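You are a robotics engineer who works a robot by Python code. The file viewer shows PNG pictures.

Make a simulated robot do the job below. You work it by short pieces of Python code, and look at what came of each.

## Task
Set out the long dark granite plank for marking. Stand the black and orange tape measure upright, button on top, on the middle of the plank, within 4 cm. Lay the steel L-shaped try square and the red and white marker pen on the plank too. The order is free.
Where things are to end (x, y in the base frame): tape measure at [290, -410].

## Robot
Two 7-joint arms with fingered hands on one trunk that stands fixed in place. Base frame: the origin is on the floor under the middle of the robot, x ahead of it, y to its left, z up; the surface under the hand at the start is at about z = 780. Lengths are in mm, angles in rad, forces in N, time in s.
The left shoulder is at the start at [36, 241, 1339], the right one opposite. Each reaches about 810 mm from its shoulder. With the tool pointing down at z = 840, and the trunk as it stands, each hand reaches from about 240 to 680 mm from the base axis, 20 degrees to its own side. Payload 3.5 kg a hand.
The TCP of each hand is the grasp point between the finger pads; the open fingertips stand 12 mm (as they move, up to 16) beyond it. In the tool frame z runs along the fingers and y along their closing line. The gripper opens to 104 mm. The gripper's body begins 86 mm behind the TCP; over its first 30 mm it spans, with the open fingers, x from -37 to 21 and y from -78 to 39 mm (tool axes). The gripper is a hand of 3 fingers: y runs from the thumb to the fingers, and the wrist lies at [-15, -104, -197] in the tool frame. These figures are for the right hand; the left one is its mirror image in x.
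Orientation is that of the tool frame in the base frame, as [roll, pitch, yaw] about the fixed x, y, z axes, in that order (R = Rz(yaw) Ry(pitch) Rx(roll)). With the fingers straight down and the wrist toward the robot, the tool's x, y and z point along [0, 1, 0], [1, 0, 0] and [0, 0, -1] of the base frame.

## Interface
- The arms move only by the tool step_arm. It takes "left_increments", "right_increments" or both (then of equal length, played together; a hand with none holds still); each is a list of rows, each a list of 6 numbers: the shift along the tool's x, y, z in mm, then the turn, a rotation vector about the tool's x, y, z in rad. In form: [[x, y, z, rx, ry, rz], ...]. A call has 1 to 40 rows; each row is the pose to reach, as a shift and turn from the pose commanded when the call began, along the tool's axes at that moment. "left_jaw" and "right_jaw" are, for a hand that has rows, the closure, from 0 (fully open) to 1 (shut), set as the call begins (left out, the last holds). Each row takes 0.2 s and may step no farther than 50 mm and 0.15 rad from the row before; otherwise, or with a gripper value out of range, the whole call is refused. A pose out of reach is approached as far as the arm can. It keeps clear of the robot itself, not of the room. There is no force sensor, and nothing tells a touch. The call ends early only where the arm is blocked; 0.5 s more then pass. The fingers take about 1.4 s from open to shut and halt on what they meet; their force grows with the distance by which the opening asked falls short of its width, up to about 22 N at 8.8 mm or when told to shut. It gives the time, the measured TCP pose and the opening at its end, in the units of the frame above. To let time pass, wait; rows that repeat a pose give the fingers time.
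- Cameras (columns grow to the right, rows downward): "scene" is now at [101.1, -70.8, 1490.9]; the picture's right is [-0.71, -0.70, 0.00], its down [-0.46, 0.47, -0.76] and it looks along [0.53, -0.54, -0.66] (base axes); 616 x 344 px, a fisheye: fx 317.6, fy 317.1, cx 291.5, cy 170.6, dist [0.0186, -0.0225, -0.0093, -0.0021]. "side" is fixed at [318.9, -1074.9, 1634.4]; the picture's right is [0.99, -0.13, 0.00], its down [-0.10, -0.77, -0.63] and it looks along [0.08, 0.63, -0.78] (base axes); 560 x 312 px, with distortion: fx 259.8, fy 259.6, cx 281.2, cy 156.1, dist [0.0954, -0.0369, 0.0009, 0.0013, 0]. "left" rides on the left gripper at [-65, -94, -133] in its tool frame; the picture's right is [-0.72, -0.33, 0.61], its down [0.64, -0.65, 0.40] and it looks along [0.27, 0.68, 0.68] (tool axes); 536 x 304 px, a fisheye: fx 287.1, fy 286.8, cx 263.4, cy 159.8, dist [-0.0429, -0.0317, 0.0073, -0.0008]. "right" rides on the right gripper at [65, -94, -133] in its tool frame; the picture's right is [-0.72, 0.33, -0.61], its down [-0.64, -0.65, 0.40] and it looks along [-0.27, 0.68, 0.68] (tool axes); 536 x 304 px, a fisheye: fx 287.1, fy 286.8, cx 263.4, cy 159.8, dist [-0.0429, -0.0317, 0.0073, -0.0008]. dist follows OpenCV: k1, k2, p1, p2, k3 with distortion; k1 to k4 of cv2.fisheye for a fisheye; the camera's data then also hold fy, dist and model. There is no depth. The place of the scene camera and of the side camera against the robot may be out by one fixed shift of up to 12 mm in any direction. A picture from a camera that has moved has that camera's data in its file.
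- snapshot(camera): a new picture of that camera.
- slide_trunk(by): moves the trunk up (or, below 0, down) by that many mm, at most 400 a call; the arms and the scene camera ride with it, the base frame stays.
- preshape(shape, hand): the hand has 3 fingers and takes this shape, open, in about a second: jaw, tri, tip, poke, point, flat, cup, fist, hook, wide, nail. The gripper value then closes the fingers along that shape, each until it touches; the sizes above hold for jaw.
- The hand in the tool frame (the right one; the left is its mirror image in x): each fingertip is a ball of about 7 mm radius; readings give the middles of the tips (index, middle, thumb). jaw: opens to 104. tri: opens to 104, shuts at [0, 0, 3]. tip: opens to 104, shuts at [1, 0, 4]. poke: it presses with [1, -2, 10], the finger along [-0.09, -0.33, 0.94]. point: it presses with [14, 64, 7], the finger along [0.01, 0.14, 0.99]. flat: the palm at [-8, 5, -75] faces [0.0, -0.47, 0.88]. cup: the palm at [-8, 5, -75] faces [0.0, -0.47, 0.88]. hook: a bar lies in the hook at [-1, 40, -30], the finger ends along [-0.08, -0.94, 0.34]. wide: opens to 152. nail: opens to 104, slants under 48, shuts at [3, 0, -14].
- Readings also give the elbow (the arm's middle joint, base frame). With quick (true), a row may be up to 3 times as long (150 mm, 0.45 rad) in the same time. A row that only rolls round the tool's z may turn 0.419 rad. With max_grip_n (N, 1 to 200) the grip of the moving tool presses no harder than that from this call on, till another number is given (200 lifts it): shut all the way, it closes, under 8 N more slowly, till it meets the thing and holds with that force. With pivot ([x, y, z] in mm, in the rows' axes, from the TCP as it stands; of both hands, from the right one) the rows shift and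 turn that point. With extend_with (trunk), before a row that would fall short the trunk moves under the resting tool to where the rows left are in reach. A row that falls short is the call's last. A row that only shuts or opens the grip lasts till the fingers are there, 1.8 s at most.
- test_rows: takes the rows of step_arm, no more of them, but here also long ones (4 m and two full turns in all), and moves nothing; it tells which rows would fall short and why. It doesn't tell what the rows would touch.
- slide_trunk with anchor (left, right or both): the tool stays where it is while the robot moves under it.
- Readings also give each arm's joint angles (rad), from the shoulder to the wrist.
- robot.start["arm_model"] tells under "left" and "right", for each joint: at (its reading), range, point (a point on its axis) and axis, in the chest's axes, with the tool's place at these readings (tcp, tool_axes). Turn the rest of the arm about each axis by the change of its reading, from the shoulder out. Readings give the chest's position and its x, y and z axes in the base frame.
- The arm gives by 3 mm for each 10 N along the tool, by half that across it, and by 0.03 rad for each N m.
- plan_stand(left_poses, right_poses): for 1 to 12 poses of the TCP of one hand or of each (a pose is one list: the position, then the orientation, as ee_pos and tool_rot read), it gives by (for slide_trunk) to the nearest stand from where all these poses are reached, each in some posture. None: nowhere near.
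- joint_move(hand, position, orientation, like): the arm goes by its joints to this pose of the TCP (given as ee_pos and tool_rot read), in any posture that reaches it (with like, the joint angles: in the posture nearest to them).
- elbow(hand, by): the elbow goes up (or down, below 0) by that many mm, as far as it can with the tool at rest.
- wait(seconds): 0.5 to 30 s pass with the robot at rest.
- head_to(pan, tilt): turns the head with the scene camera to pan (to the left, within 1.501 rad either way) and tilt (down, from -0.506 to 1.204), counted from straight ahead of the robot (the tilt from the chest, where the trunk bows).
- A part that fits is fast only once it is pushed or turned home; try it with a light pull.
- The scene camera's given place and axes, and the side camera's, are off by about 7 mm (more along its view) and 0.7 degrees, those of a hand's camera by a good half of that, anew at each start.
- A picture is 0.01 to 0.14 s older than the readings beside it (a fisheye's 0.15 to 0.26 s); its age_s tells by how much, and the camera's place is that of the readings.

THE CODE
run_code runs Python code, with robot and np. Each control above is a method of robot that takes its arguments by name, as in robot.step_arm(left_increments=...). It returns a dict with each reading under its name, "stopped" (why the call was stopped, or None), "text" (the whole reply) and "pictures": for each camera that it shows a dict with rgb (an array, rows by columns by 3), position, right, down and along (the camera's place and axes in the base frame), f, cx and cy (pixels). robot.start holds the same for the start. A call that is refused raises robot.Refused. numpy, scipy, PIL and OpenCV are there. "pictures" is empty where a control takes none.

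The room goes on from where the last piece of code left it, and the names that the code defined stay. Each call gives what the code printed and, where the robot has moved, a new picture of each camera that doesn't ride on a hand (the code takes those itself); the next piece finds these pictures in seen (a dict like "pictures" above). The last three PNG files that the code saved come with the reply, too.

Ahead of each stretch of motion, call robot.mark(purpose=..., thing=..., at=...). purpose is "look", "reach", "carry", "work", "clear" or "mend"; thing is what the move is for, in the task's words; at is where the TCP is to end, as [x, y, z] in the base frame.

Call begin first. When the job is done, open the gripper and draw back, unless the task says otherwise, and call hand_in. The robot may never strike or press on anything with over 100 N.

Request:
begin()

```text
The code runs in /workdir/runs/start0.
clock: 0.0
left_ee_pos: [409.8, -5.0, 1090.8]
left_tool_rot: [-3.141, 0.001, 1.571]
left_grip_width: 103.6
left_shape: jaw
left_fingertips: [[-5.8, 58.0, 2.7], [10.8, 58.4, 4.0], [-0.3, -59.1, 1.4]]
left_joint angles: [0.534, -0.168, -0.754, 2.016, -0.253, -2.0, 0.634]
left_elbow: [192.5, 171.4, 1088.9]
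right_ee_pos: [325.0, -381.9, 1068.5]
right_tool_rot: [3.141, 0.001, 1.573]
right_grip_width: 103.9
right_shape: jaw
right_fingertips: [[6.0, 58.4, 3.0], [-10.6, 58.9, 4.3], [-0.4, -59.6, 1.8]]
right_joint angles: [-0.578, 1.007, 0.572, 2.447, 0.871, -1.26, 0.508]
right_elbow: [-31.7, -504.6, 1204.7]
trunk travel left (down, up): [-434.0, 320.0]
chest position: [15.5, 0.4, 1340.7]
chest axes: [[0.999, 0.0, -0.0455], [0.0, 1.0, 0.0], [0.0455, 0.0, 0.999]]
head pan, tilt: [-0.791, 0.716]
at 0 s; pictures: scene, side
```

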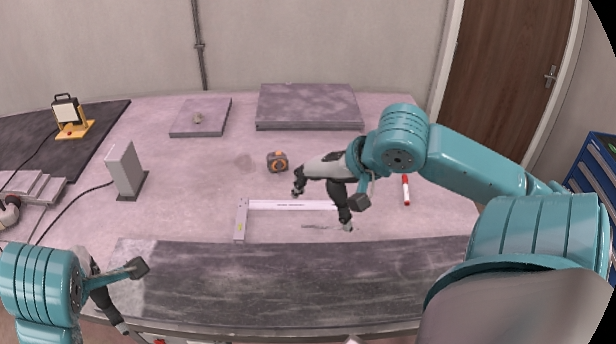

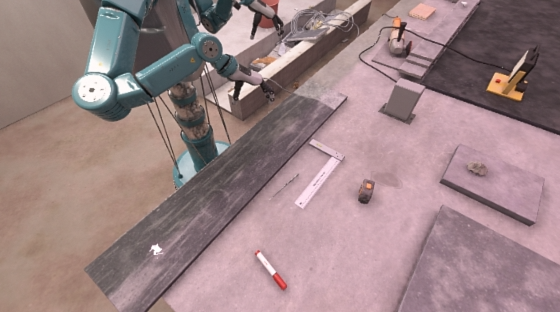

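```python
import numpy as np, cv2
from PIL import Image
print(robot.start.keys())
for k,v in robot.start['pictures'].items():
    print(k,{a:(b if a!='rgb' else b.shape) for a,b in v.items()})
print(robot.start['arm_model'])
print([m for m in dir(robot) if not m.startswith('_')])
def up(p,name,box=None,s=3):
    im=Image.fromarray(p['rgb'])
    if box: im=im.crop(box)
    im=im.resize((im.width*s,im.height*s),Image.BICUBIC); im.save(name)
P0=robot.start['pictures']
up(P0['scene'],'a.png',s=3); up(P0['side'],'b.png',s=3)
```

```text
dict_keys(['stopped', 'text', 'clock', 'left_ee_pos', 'left_tool_rot', 'left_grip_width', 'left_shape', 'left_fingertips', 'left_joint angles', 'left_elbow', 'right_ee_pos', 'right_tool_rot', 'right_grip_width', 'right_shape', 'right_fingertips', 'right_joint angles', 'right_elbow', 'trunk travel left (down, up)', 'chest position', 'chest axes', 'head pan, tilt', 'pictures', 'arm_model'])
scene {'position': array([ 101.1,  -70.8, 1490.9]), 'right': array([-0.7112, -0.703 ,  0.    ]), 'down': array([-0.4609,  0.4664, -0.755 ]), 'along': array([ 0.5307, -0.537 , -0.6557]), 'f': 317.6, 'cx': 291.5, 'cy': 170.6, 'fy': 317.1, 'dist': array([ 0.0186, -0.0225, -0.0093, -0.0021]), 'model': 'fisheye', 'age_s': 0.239, 'rgb': (344, 616, 3)}
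right {'position': array([ 231.4, -315.1, 1201.7]), 'right': array([ 0.3281, -0.7188,  0.6131]), 'down': array([-0.6524, -0.6417, -0.4032]), 'along': array([ 0.6832, -0.2677, -0.6794]), 'f': 287.1, 'cx': 263.4, 'cy': 159.8, 'fy': 286.8, 'dist': array([-0.0429, -0.0317,  0.0073, -0.0008]), 'model': 'fisheye', 'age_s': 0.159, 'rgb': (304, 536, 3)}
left {'position': array([ 314.4,  -71.7, 1222.8]), 'right': array([-0.3251, -0.7198, -0.6133]), 'down': array([-0.6527,  0.6401, -0.4053]), 'along': array([ 0.6843,  0.2686, -0.678 ]), 'f': 287.1, 'cx': 263.4, 'cy': 159.8, 'fy': 286.8, 'dist': array([-0.0429, -0.0317,  0.0073, -0.0008]), 'model': 'fisheye', 'age_s': 0.212, 'rgb': (304, 536, 3)}
side {'position': array([  318.9, -1074.9,  1634.4]), 'right': array([ 0.9914, -0.1308,  0.    ]), 'down': array([-0.1015, -0.7694, -0.6306]), 'along': array([ 0.0825,  0.6252, -0.7761]), 'f': 259.8, 'cx': 281.2, 'cy': 156.1, 'fy': 259.6, 'dist': array([ 0.0954, -0.0369,  0.0009,  0.0013,  0.    ]), 'model': 'radial', 'age_s': 0.041, 'rgb': (312, 560, 3)}
{'left': {'at': [0.53372, -0.16738, -0.75346, 2.01551, -0.25272, -2.00085, 0.63303], 'range': [[-1.15192, 2.96706], [-0.40143, 2.56563], [-2.56563, 2.56563], [0.03491, 2.51327], [-2.86234, 2.86234], [-2.00713, 2.00713], [-3.00197, 3.00197]], 'point': [[20.0, 173.5, 0.0], [20.0, 240.5, 0.0], [65.4, 225.4, -76.8], [187.7, 170.9, -242.5], [234.3, 110.4, -188.5], [290.9, 8.6, -39.2], [325.9, 8.6, -81.5]], 'axis': [[0.0, -1.0, 0.0], [0.8609, 0.0, 0.5088], [-0.5017, 0.1666, 0.8488], [-0.6508, -0.7191, -0.2435], [-0.2986, 0.5374, -0.7887], [-0.4557, -0.8064, -0.3769], [-0.6377, 0.0003, 0.7702]], 'slides': [False, False, False, False, False, False, False], 'tcp': [404.2, -6.6, -231.4], 'tool_axes': [[0.0, 1.0, -0.0004], [0.999, 0.0, 0.0458], [0.0458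, -0.0004, -0.999]]}, 'right': {'at': [-0.57823, 1.00636, 0.57194, 2.44695, 0.87022, -1.26083, 0.50737], 'range': [[-1.15192, 2.96706], [-0.40143, 2.56563], [-2.56563, 2.56563], [0.03491, 2.51327], [-2.86234, 2.86234], [-2.00713, 2.00713], [-3.00197, 3.00197]], 'point': [[20.0, -173.5, 0.0], [20.0, -240.5, 0.0], [-6.5, -317.0, -40.5], [-40.8, -503.7, -137.3], [49.3, -484.3, -121.0], [207.5, -396.5, -65.1], [242.5, -396.5, -107.5]], 'axis': [[0.0, -1.0, 0.0], [-0.8374, 0.0, 0.5465], [-0.2924, -0.8449, -0.448], [-0.065, -0.4498, 0.8907], [0.8354, 0.4637, 0.2952], [0.3754, -0.8735, 0.3099], [0.6373, 0.0004, -0.7706]], 'slides': [False, False, False, False, False, False, False], 'tcp': [320.7, -381.3, -257.4], 'tool_axes': [[-0.0011, 1.0, -0.0004], [0.999, 0.0011, 0.0452], [0.0452, -0.0003, -0.999]]}}
['Refused', 'start']
at 0 s; pictures: a.png, b.png
```

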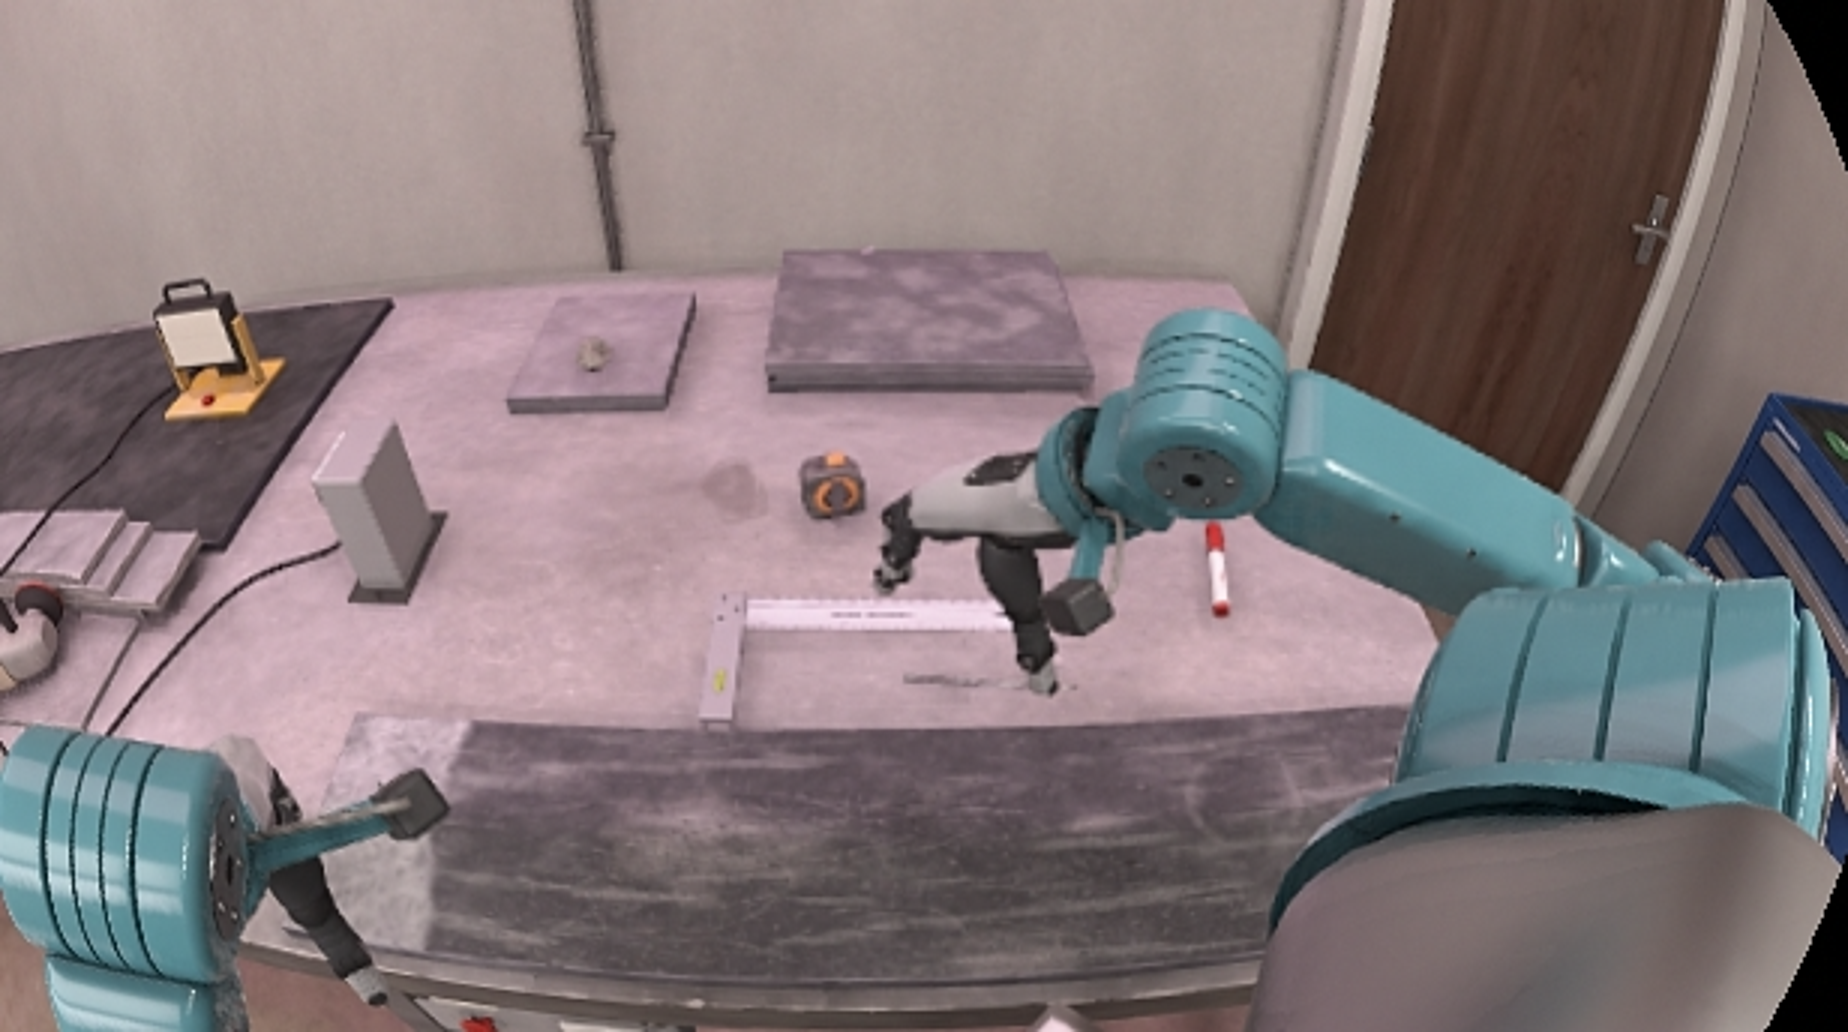

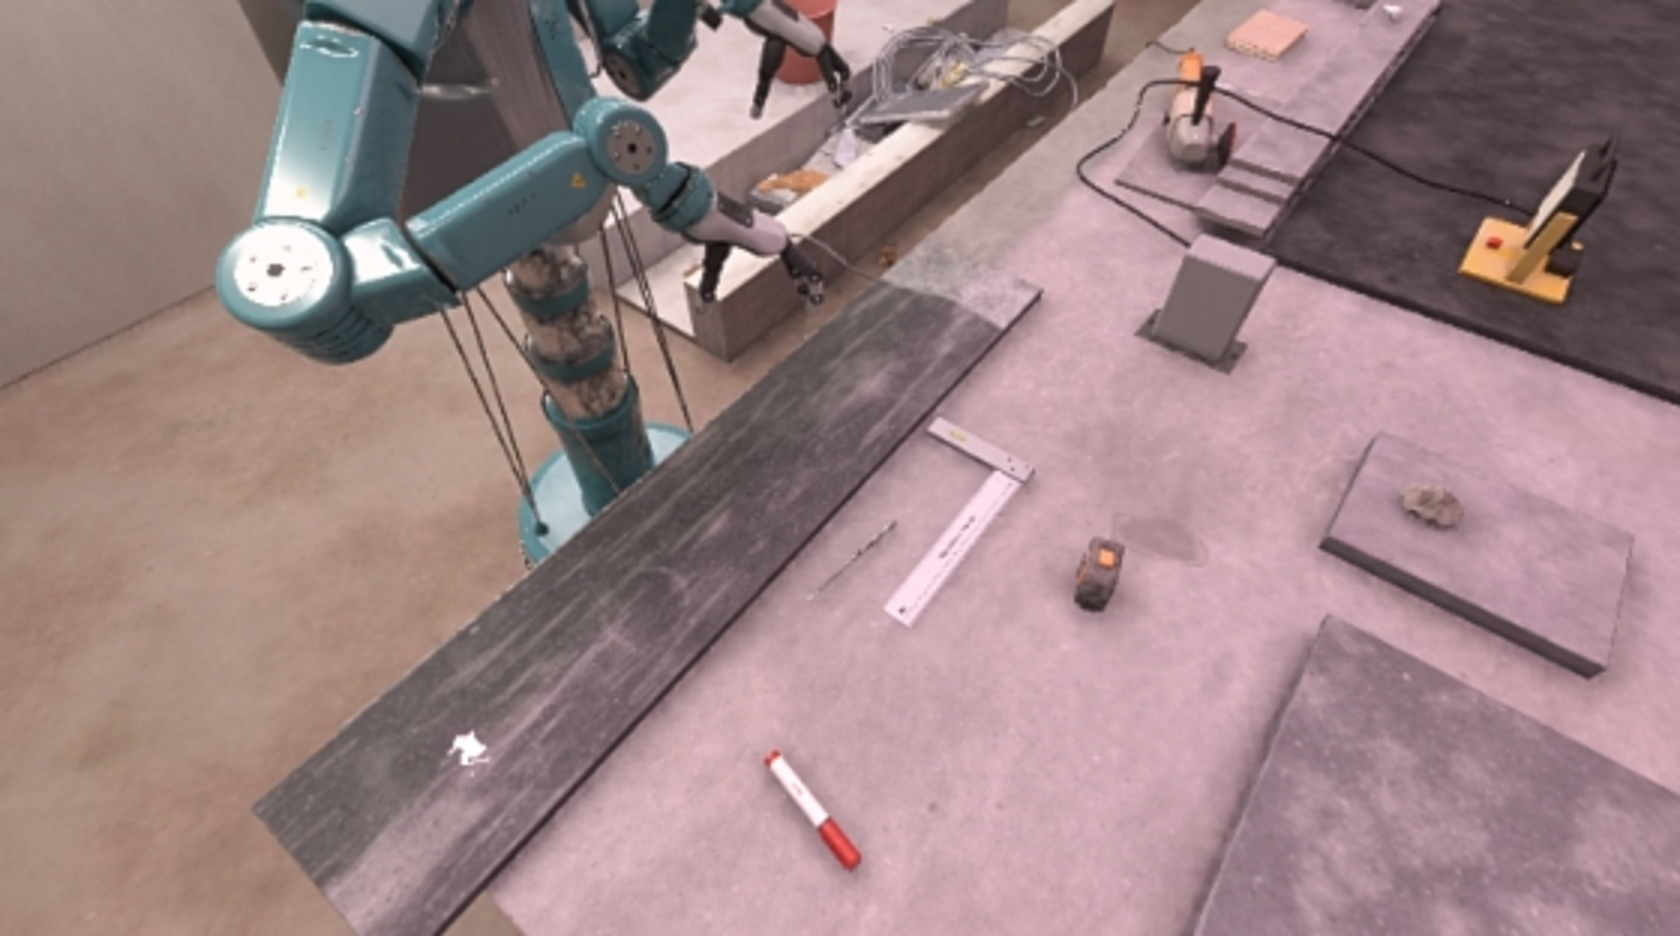

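```python
def KD(p):
    K=np.array([[p['f'],0,p['cx']],[0,p['fy'],p['cy']],[0,0,1.]]); return K,np.array(p['dist'],float)
def Rc(p): return np.array([p['right'],p['down'],p['along']],float)
def ray(p,uv):
    K,D=KD(p); a=np.array(uv,float).reshape(1,1,2)
    n=(cv2.fisheye.undistortPoints(a,K,D) if p['model']=='fisheye' else cv2.undistortPoints(a,K,D))[0,0]
    d=Rc(p).T@np.array([n[0],n[1],1.]); return d/np.linalg.norm(d)
def proj(p,X):
    K,D=KD(p); X=np.atleast_2d(np.array(X,float)); c=(Rc(p)@(X-p['position']).T).T
    if p['model']=='fisheye': u=cv2.fisheye.projectPoints(c.reshape(-1,1,3),np.zeros(3),np.zeros(3),K,D)[0]
    else: u=cv2.projectPoints(c.reshape(-1,1,3),np.zeros(3),np.zeros(3),K,D)[0]
    return u.reshape(-1,2)
def onz(p,uv,z):
    d=ray(p,uv); o=np.array(p['position'],float); return o+d*(z-o[2])/d[2]
def tri(obs):
    A=np.zeros((3,3));b=np.zeros(3)
    for p,uv in obs:
        d=ray(p,uv);M=np.eye(3)-np.outer(d,d);A+=M;b+=M@p['position']
    X=np.linalg.solve(A,b)
    return X.round(1),[round(float(np.linalg.norm(np.cross(ray(p,uv),X-p['position']))),1) for p,uv in obs]
from PIL import ImageDraw
def crop(p,box,s,name=None,grid=10,pts=None):
    im=Image.fromarray(p['rgb']).crop(box); im=im.resize((im.width*s,im.height*s),Image.BICUBIC)
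    d=ImageDraw.Draw(im)
    if grid:
        for x in range((box[0]//grid+1)*grid,box[2],grid):
            X=(x-box[0]+.5)*s; d.line([X,0,X,8],fill='yellow'); d.text((X-8,9),str(x),fill='yellow')
        for y in range((box[1]//grid+1)*grid,box[3],grid):
            Y=(y-box[1]+.5)*s; d.line([0,Y,8,Y],fill='yellow'); d.text((10,Y-5),str(y),fill='yellow')
    if pts is not None:
        for u in proj(p,pts):
            X=(u[0]-box[0]+.5)*s;Y=(u[1]-box[1]+.5)*s; d.ellipse([X-3,Y-3,X+3,Y+3],outline='lime')
    if name: im.save(name)
    return im
up(P0['right'],'a.png',s=3)
crop(P0['scene'],(220,135,430,255),8,'b.png')
crop(P0['side'],(240,125,400,300),8,'c.png')
```

```text
at 0 s; pictures: a.png, b.png, c.png
```

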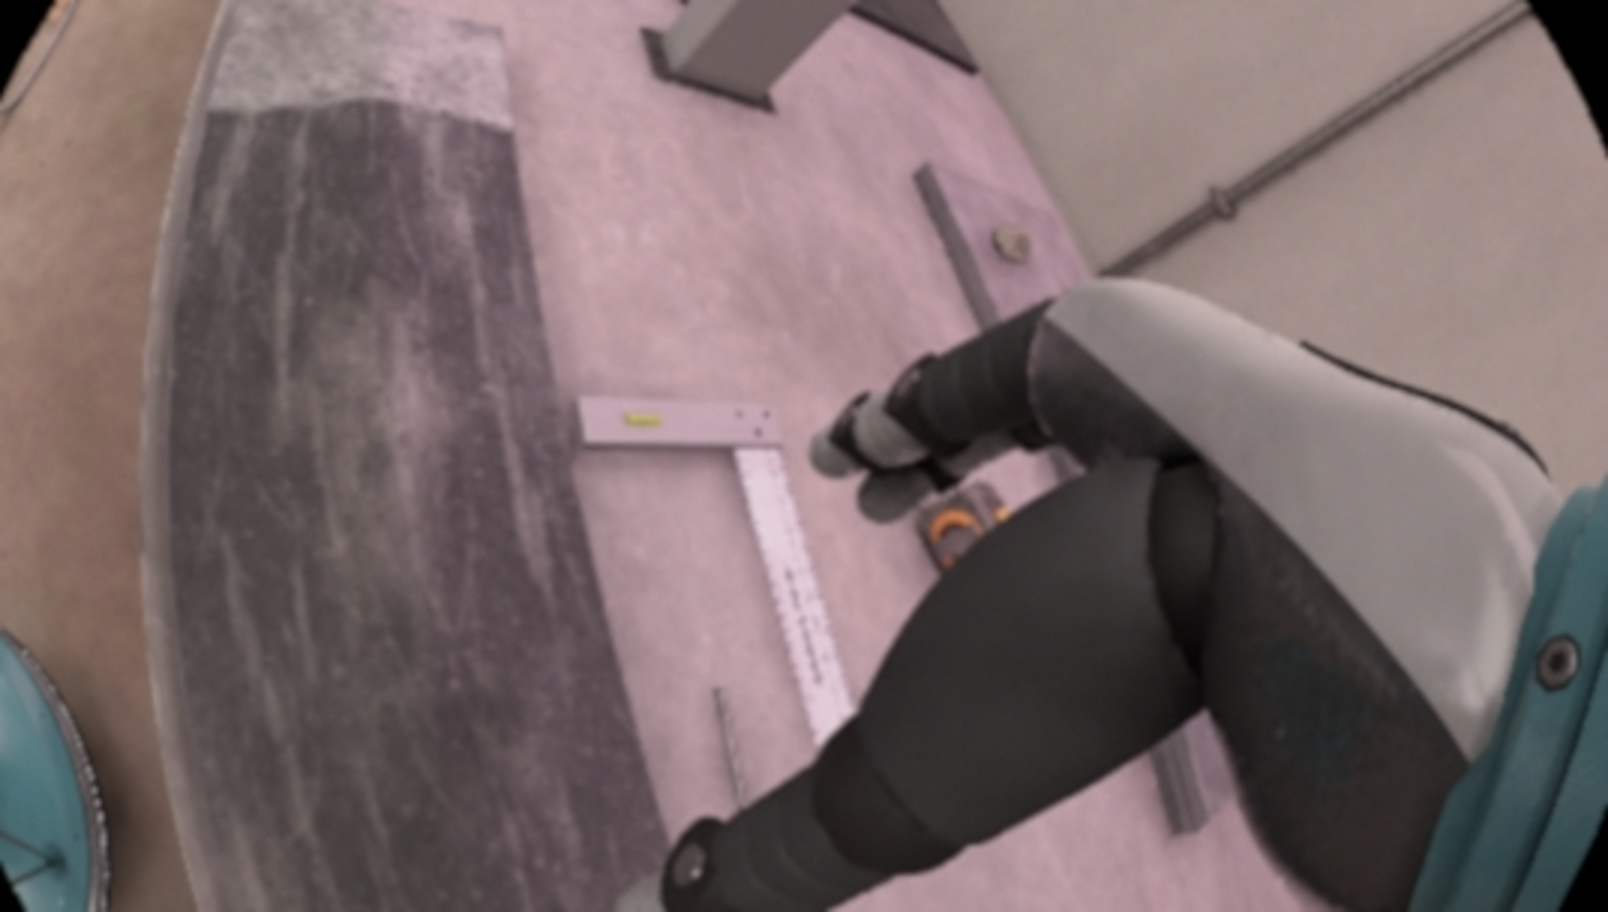

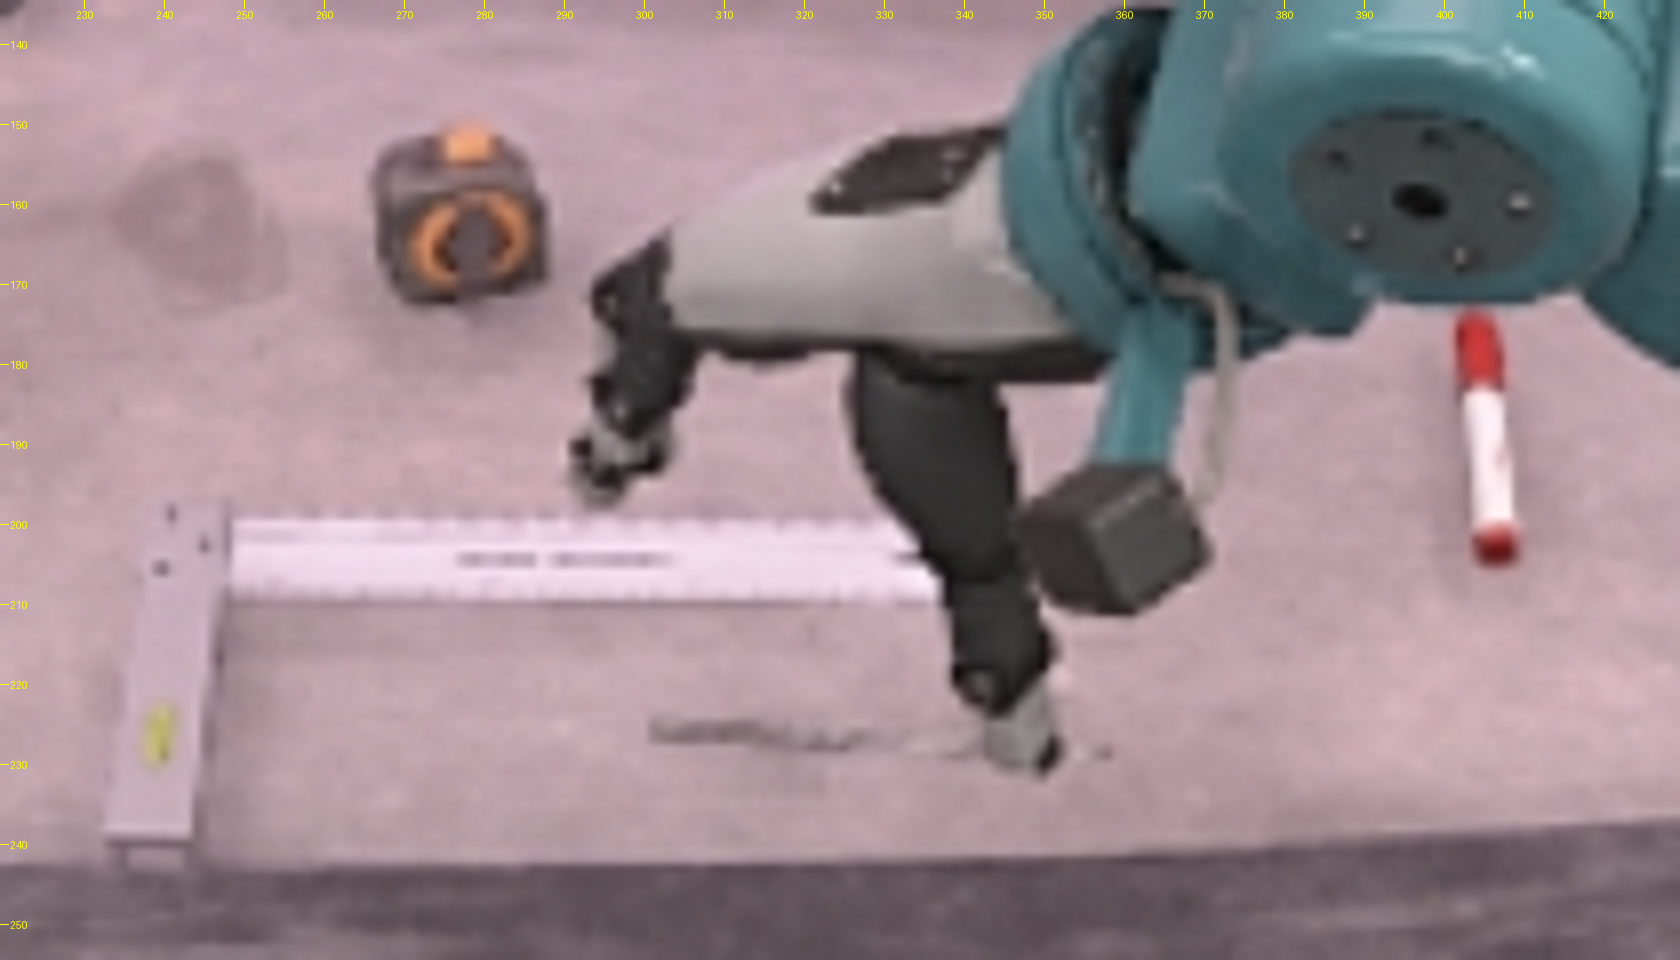

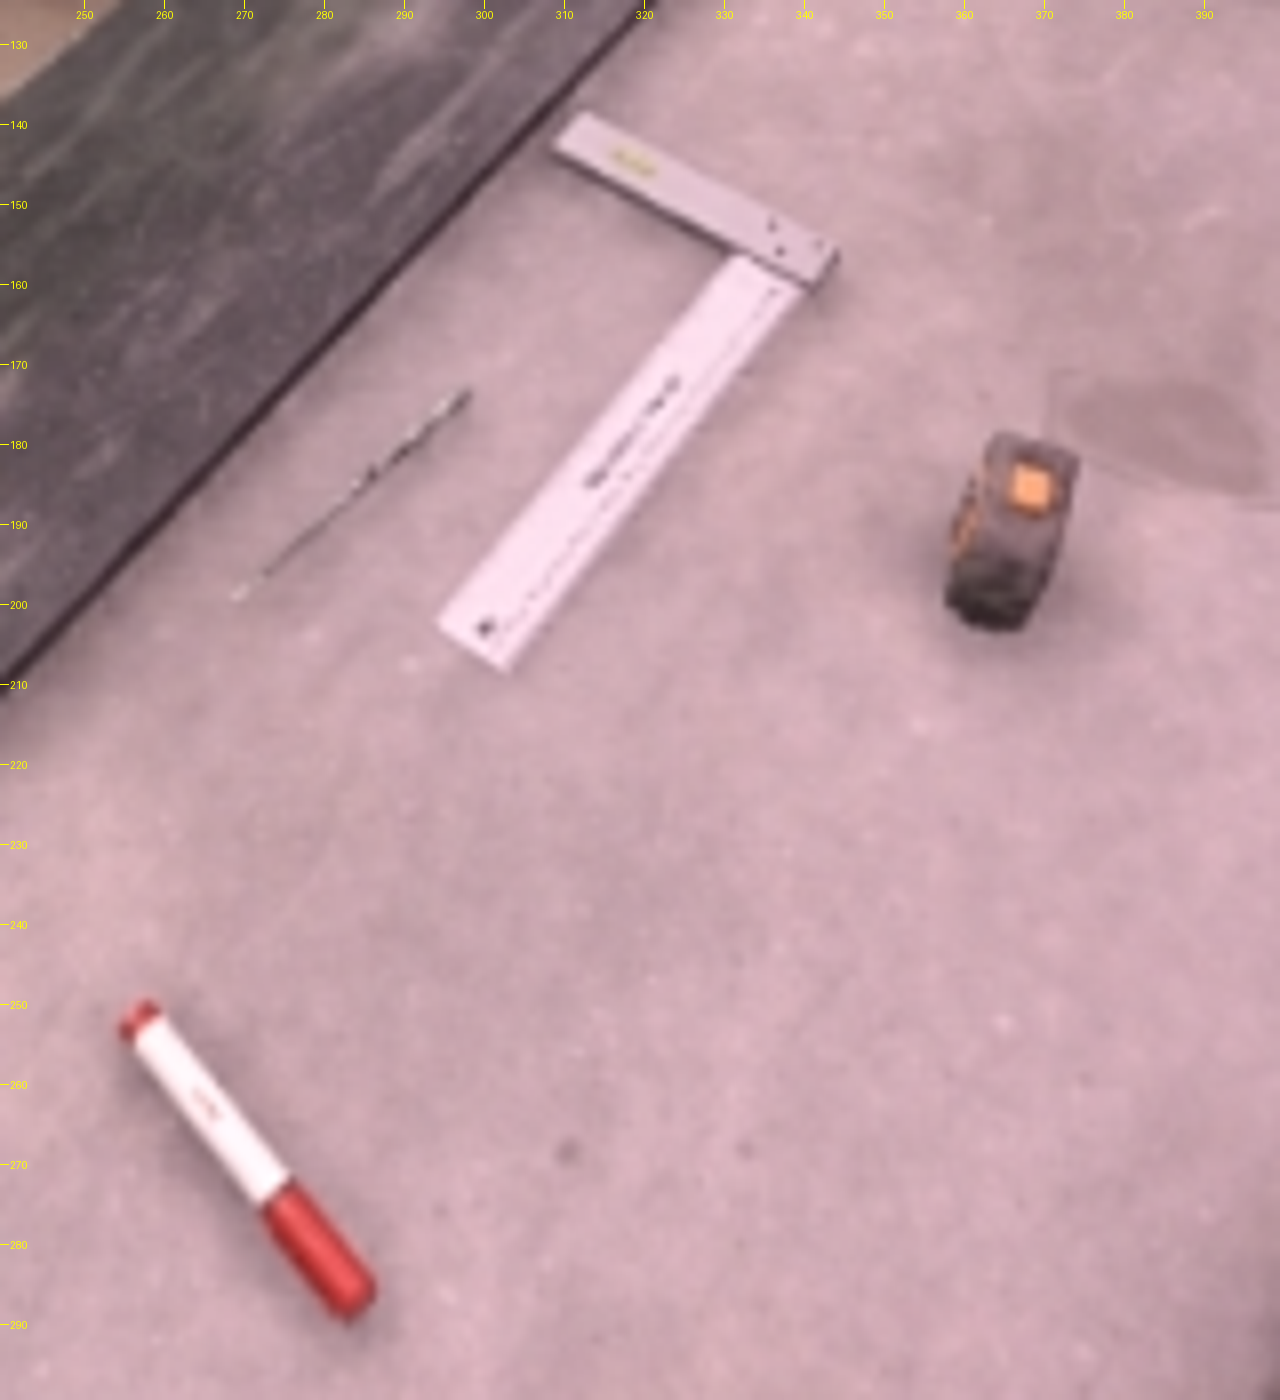

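```python
S=P0['scene'];D_=P0['side'];RH=P0['right'];LH=P0['left']
def sc(X,Y): return (S,(220+X/8-.5,135+Y/8-.5))
def sd(X,Y): return (D_,(240+X/8-.5,125+Y/8-.5))
def r3(X,Y): return (RH,(X/3-.5,Y/3-.5))
def sc3(X,Y): return (S,(X/3-.5,Y/3-.5))
def sd3(X,Y): return (D_,(X/3-.5,Y/3-.5))
pts={
'button':[sc(468,145),sd(1031,487)],
'rivet1':[sc(172,513),sd(820,244),r3(766,414)],
'rivet2':[sc(205,545),sd(780,251),r3(758,433)],
'rivet3':[sc(162,568),sd(773,225),r3(739,414)],
'vial':[sc(160,735),sd(634,162),r3(643,420)],
'stockend_L':[sc(105,836),sd(584,112),r3(579,398)],
'stockend_R':[sc(192,836),sd(553,146),r3(583,442)],
'scriber':[sc(650,732),sd(468,396),r3(717,688)],
'scribtip':[sc(1110,752),sd(235,597)],
'marker_end':[sc(1496,545),sd(138,1020)],
'marker_cap':[sc(1483,388),sd(279,1195)],
'plankFL':[sc3(357,713),sd3(1040,289),r3(500,28)],
'stone':[sc3(593,353),sd3(1430,503),r3(1012,243)],
}
for k,o in pts.items():
    print(k,tri(o[:2]), tri(o) if len(o)>2 else '', tri([o[0],o[2]]) if len(o)>2 else '')
up(LH,'a.png',s=3)
```

```text
button (array([ 692.8, -616.9,  861.7]), [8.5, 8.5])  
rivet1 (array([ 661.3, -431.4,  808.8]), [7.5, 7.5]) (array([ 661.1, -431.3,  807.9]), [8.1, 7.0, 1.2]) (array([ 683.2, -438.7,  789.7]), [3.2, 3.2])
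rivet2 (array([ 641.3, -431.2,  806.3]), [7.9, 7.9]) (array([ 641. , -432. ,  806.9]), [8.1, 7.8, 1.2]) (array([ 667. , -441.4,  784. ]), [1.8, 1.8])
rivet3 (array([ 643.2, -412.7,  805.6]), [8.6, 8.6]) (array([ 642.9, -413.7,  806.3]), [8.8, 8.4, 1.4]) (array([ 670.2, -422.4,  782.7]), [1.9, 1.9])
vial (array([ 581.2, -362. ,  807.1]), [8.4, 8.4]) (array([ 580.9, -363.2,  807.8]), [8.7, 8.2, 1.7]) (array([ 603.5, -368.9,  785.9]), [2.4, 2.4])
stockend_L (array([ 562.2, -321.5,  805.1]), [7.7, 7.7]) (array([ 562. , -323.4,  806. ]), [8.2, 7.5, 2.6]) (array([ 583. , -327.3,  784.2]), [2.1, 2.1])
stockend_R (array([ 541.4, -343.2,  804.7]), [8.3, 8.3]) (array([ 541.1, -343.6,  804.5]), [8.7, 7.9, 1.0]) (array([ 556.8, -346.6,  789.1]), [3.8, 3.8])
scriber (array([ 470.6, -491.8,  793.1]), [8.8, 8.8]) (array([ 471.1, -492. ,  793.8]), [8.1, 9.4, 1.4]) (array([ 490.5, -504.5,  768.7]), [2.6, 2.6])
scribtip (array([ 345. , -593.6,  799.3]), [8.6, 8.6])  
marker_end (array([ 289.8, -777.6,  803.5]), [9.8, 9.8])  
marker_cap (array([ 337.4, -848.6,  807.4]), [9.8, 9.8])  
plankFL (array([782.2, -69.2, 817.3]), [8.5, 8.5]) (array([782.4, -70. , 816.3]), [9.3, 7.8, 2.2]) (array([802. , -65.4, 804.9]), [3.6, 3.6])
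stone (array([1121.2, -569.8,  836.4]), [10.3, 10.3]) (array([1121.6, -569.4,  836.1]), [10.2, 10.3, 0.5]) (array([1160.9, -581.7,  821.4]), [2.2, 2.2])
at 0 s; pictures: a.png
```

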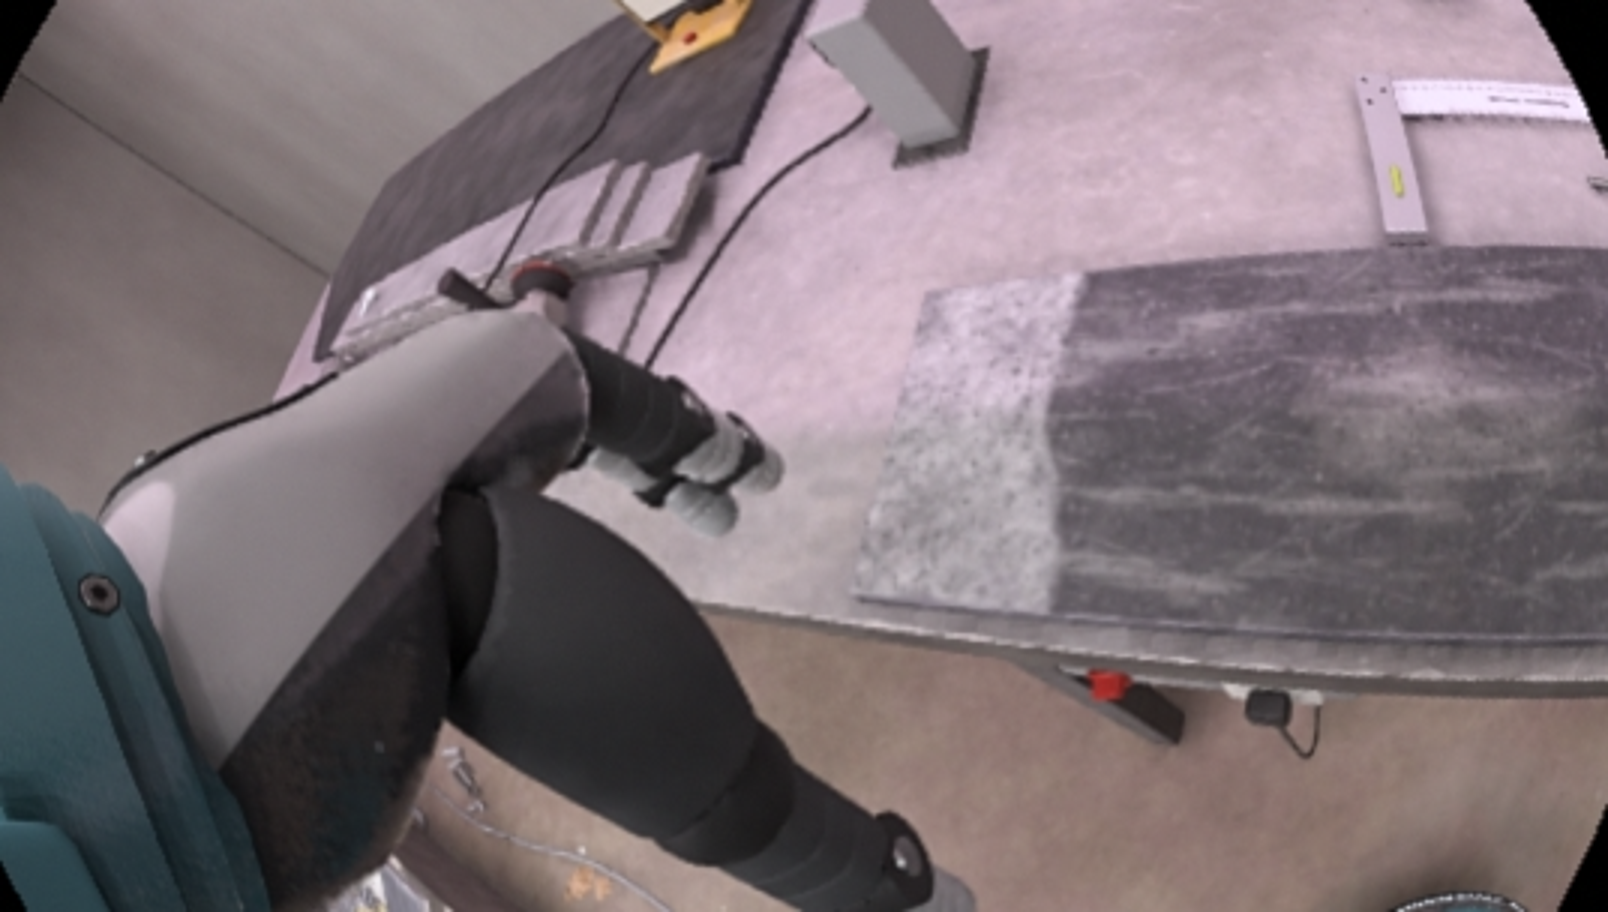

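```python
from scipy.spatial.transform import Rotation as Rot
def pose(r,h): return np.array(r[h+'_ee_pos'],float), Rot.from_euler('xyz',r[h+'_tool_rot']).as_matrix()
def tips(r,h):
    p,R=pose(r,h); return p+np.array(r[h+'_fingertips'])@R.T
T0=np.vstack([tips(robot.start,'right'),tips(robot.start,'left')]);print(T0.round(1))
def mont(ims,name,cols=2):
    w=max(i.width for i in ims);h=max(i.height for i in ims);rows=(len(ims)+cols-1)//cols
    M=Image.new('RGB',(w*cols,h*rows))
    for k,i in enumerate(ims): M.paste(i,((k%cols)*w,(k//cols)*h))
    M.save(name)
mont([crop(S,(280,175,360,240),10,pts=T0),crop(S,(80,279,160,344),10,pts=T0),crop(D_,(215,60,295,125),10,pts=T0),crop(D_,(230,0,310,65),10,pts=T0)],'a.png')
mont([crop(RH,(250,120,330,185),10,pts=T0),crop(LH,(195,125,275,190),10,pts=T0),crop(RH,(185,115,265,180),10),crop(LH,(430,20,510,85),10)],'b.png')
```

```text
[[ 383.4 -375.8 1065.5]
 [ 383.9 -392.4 1064.2]
 [ 265.4 -382.4 1066.7]
 [ 467.8  -10.8 1088.1]
 [ 468.2    5.8 1086.8]
 [ 350.7   -5.3 1089.4]]
at 0 s; pictures: a.png, b.png
```

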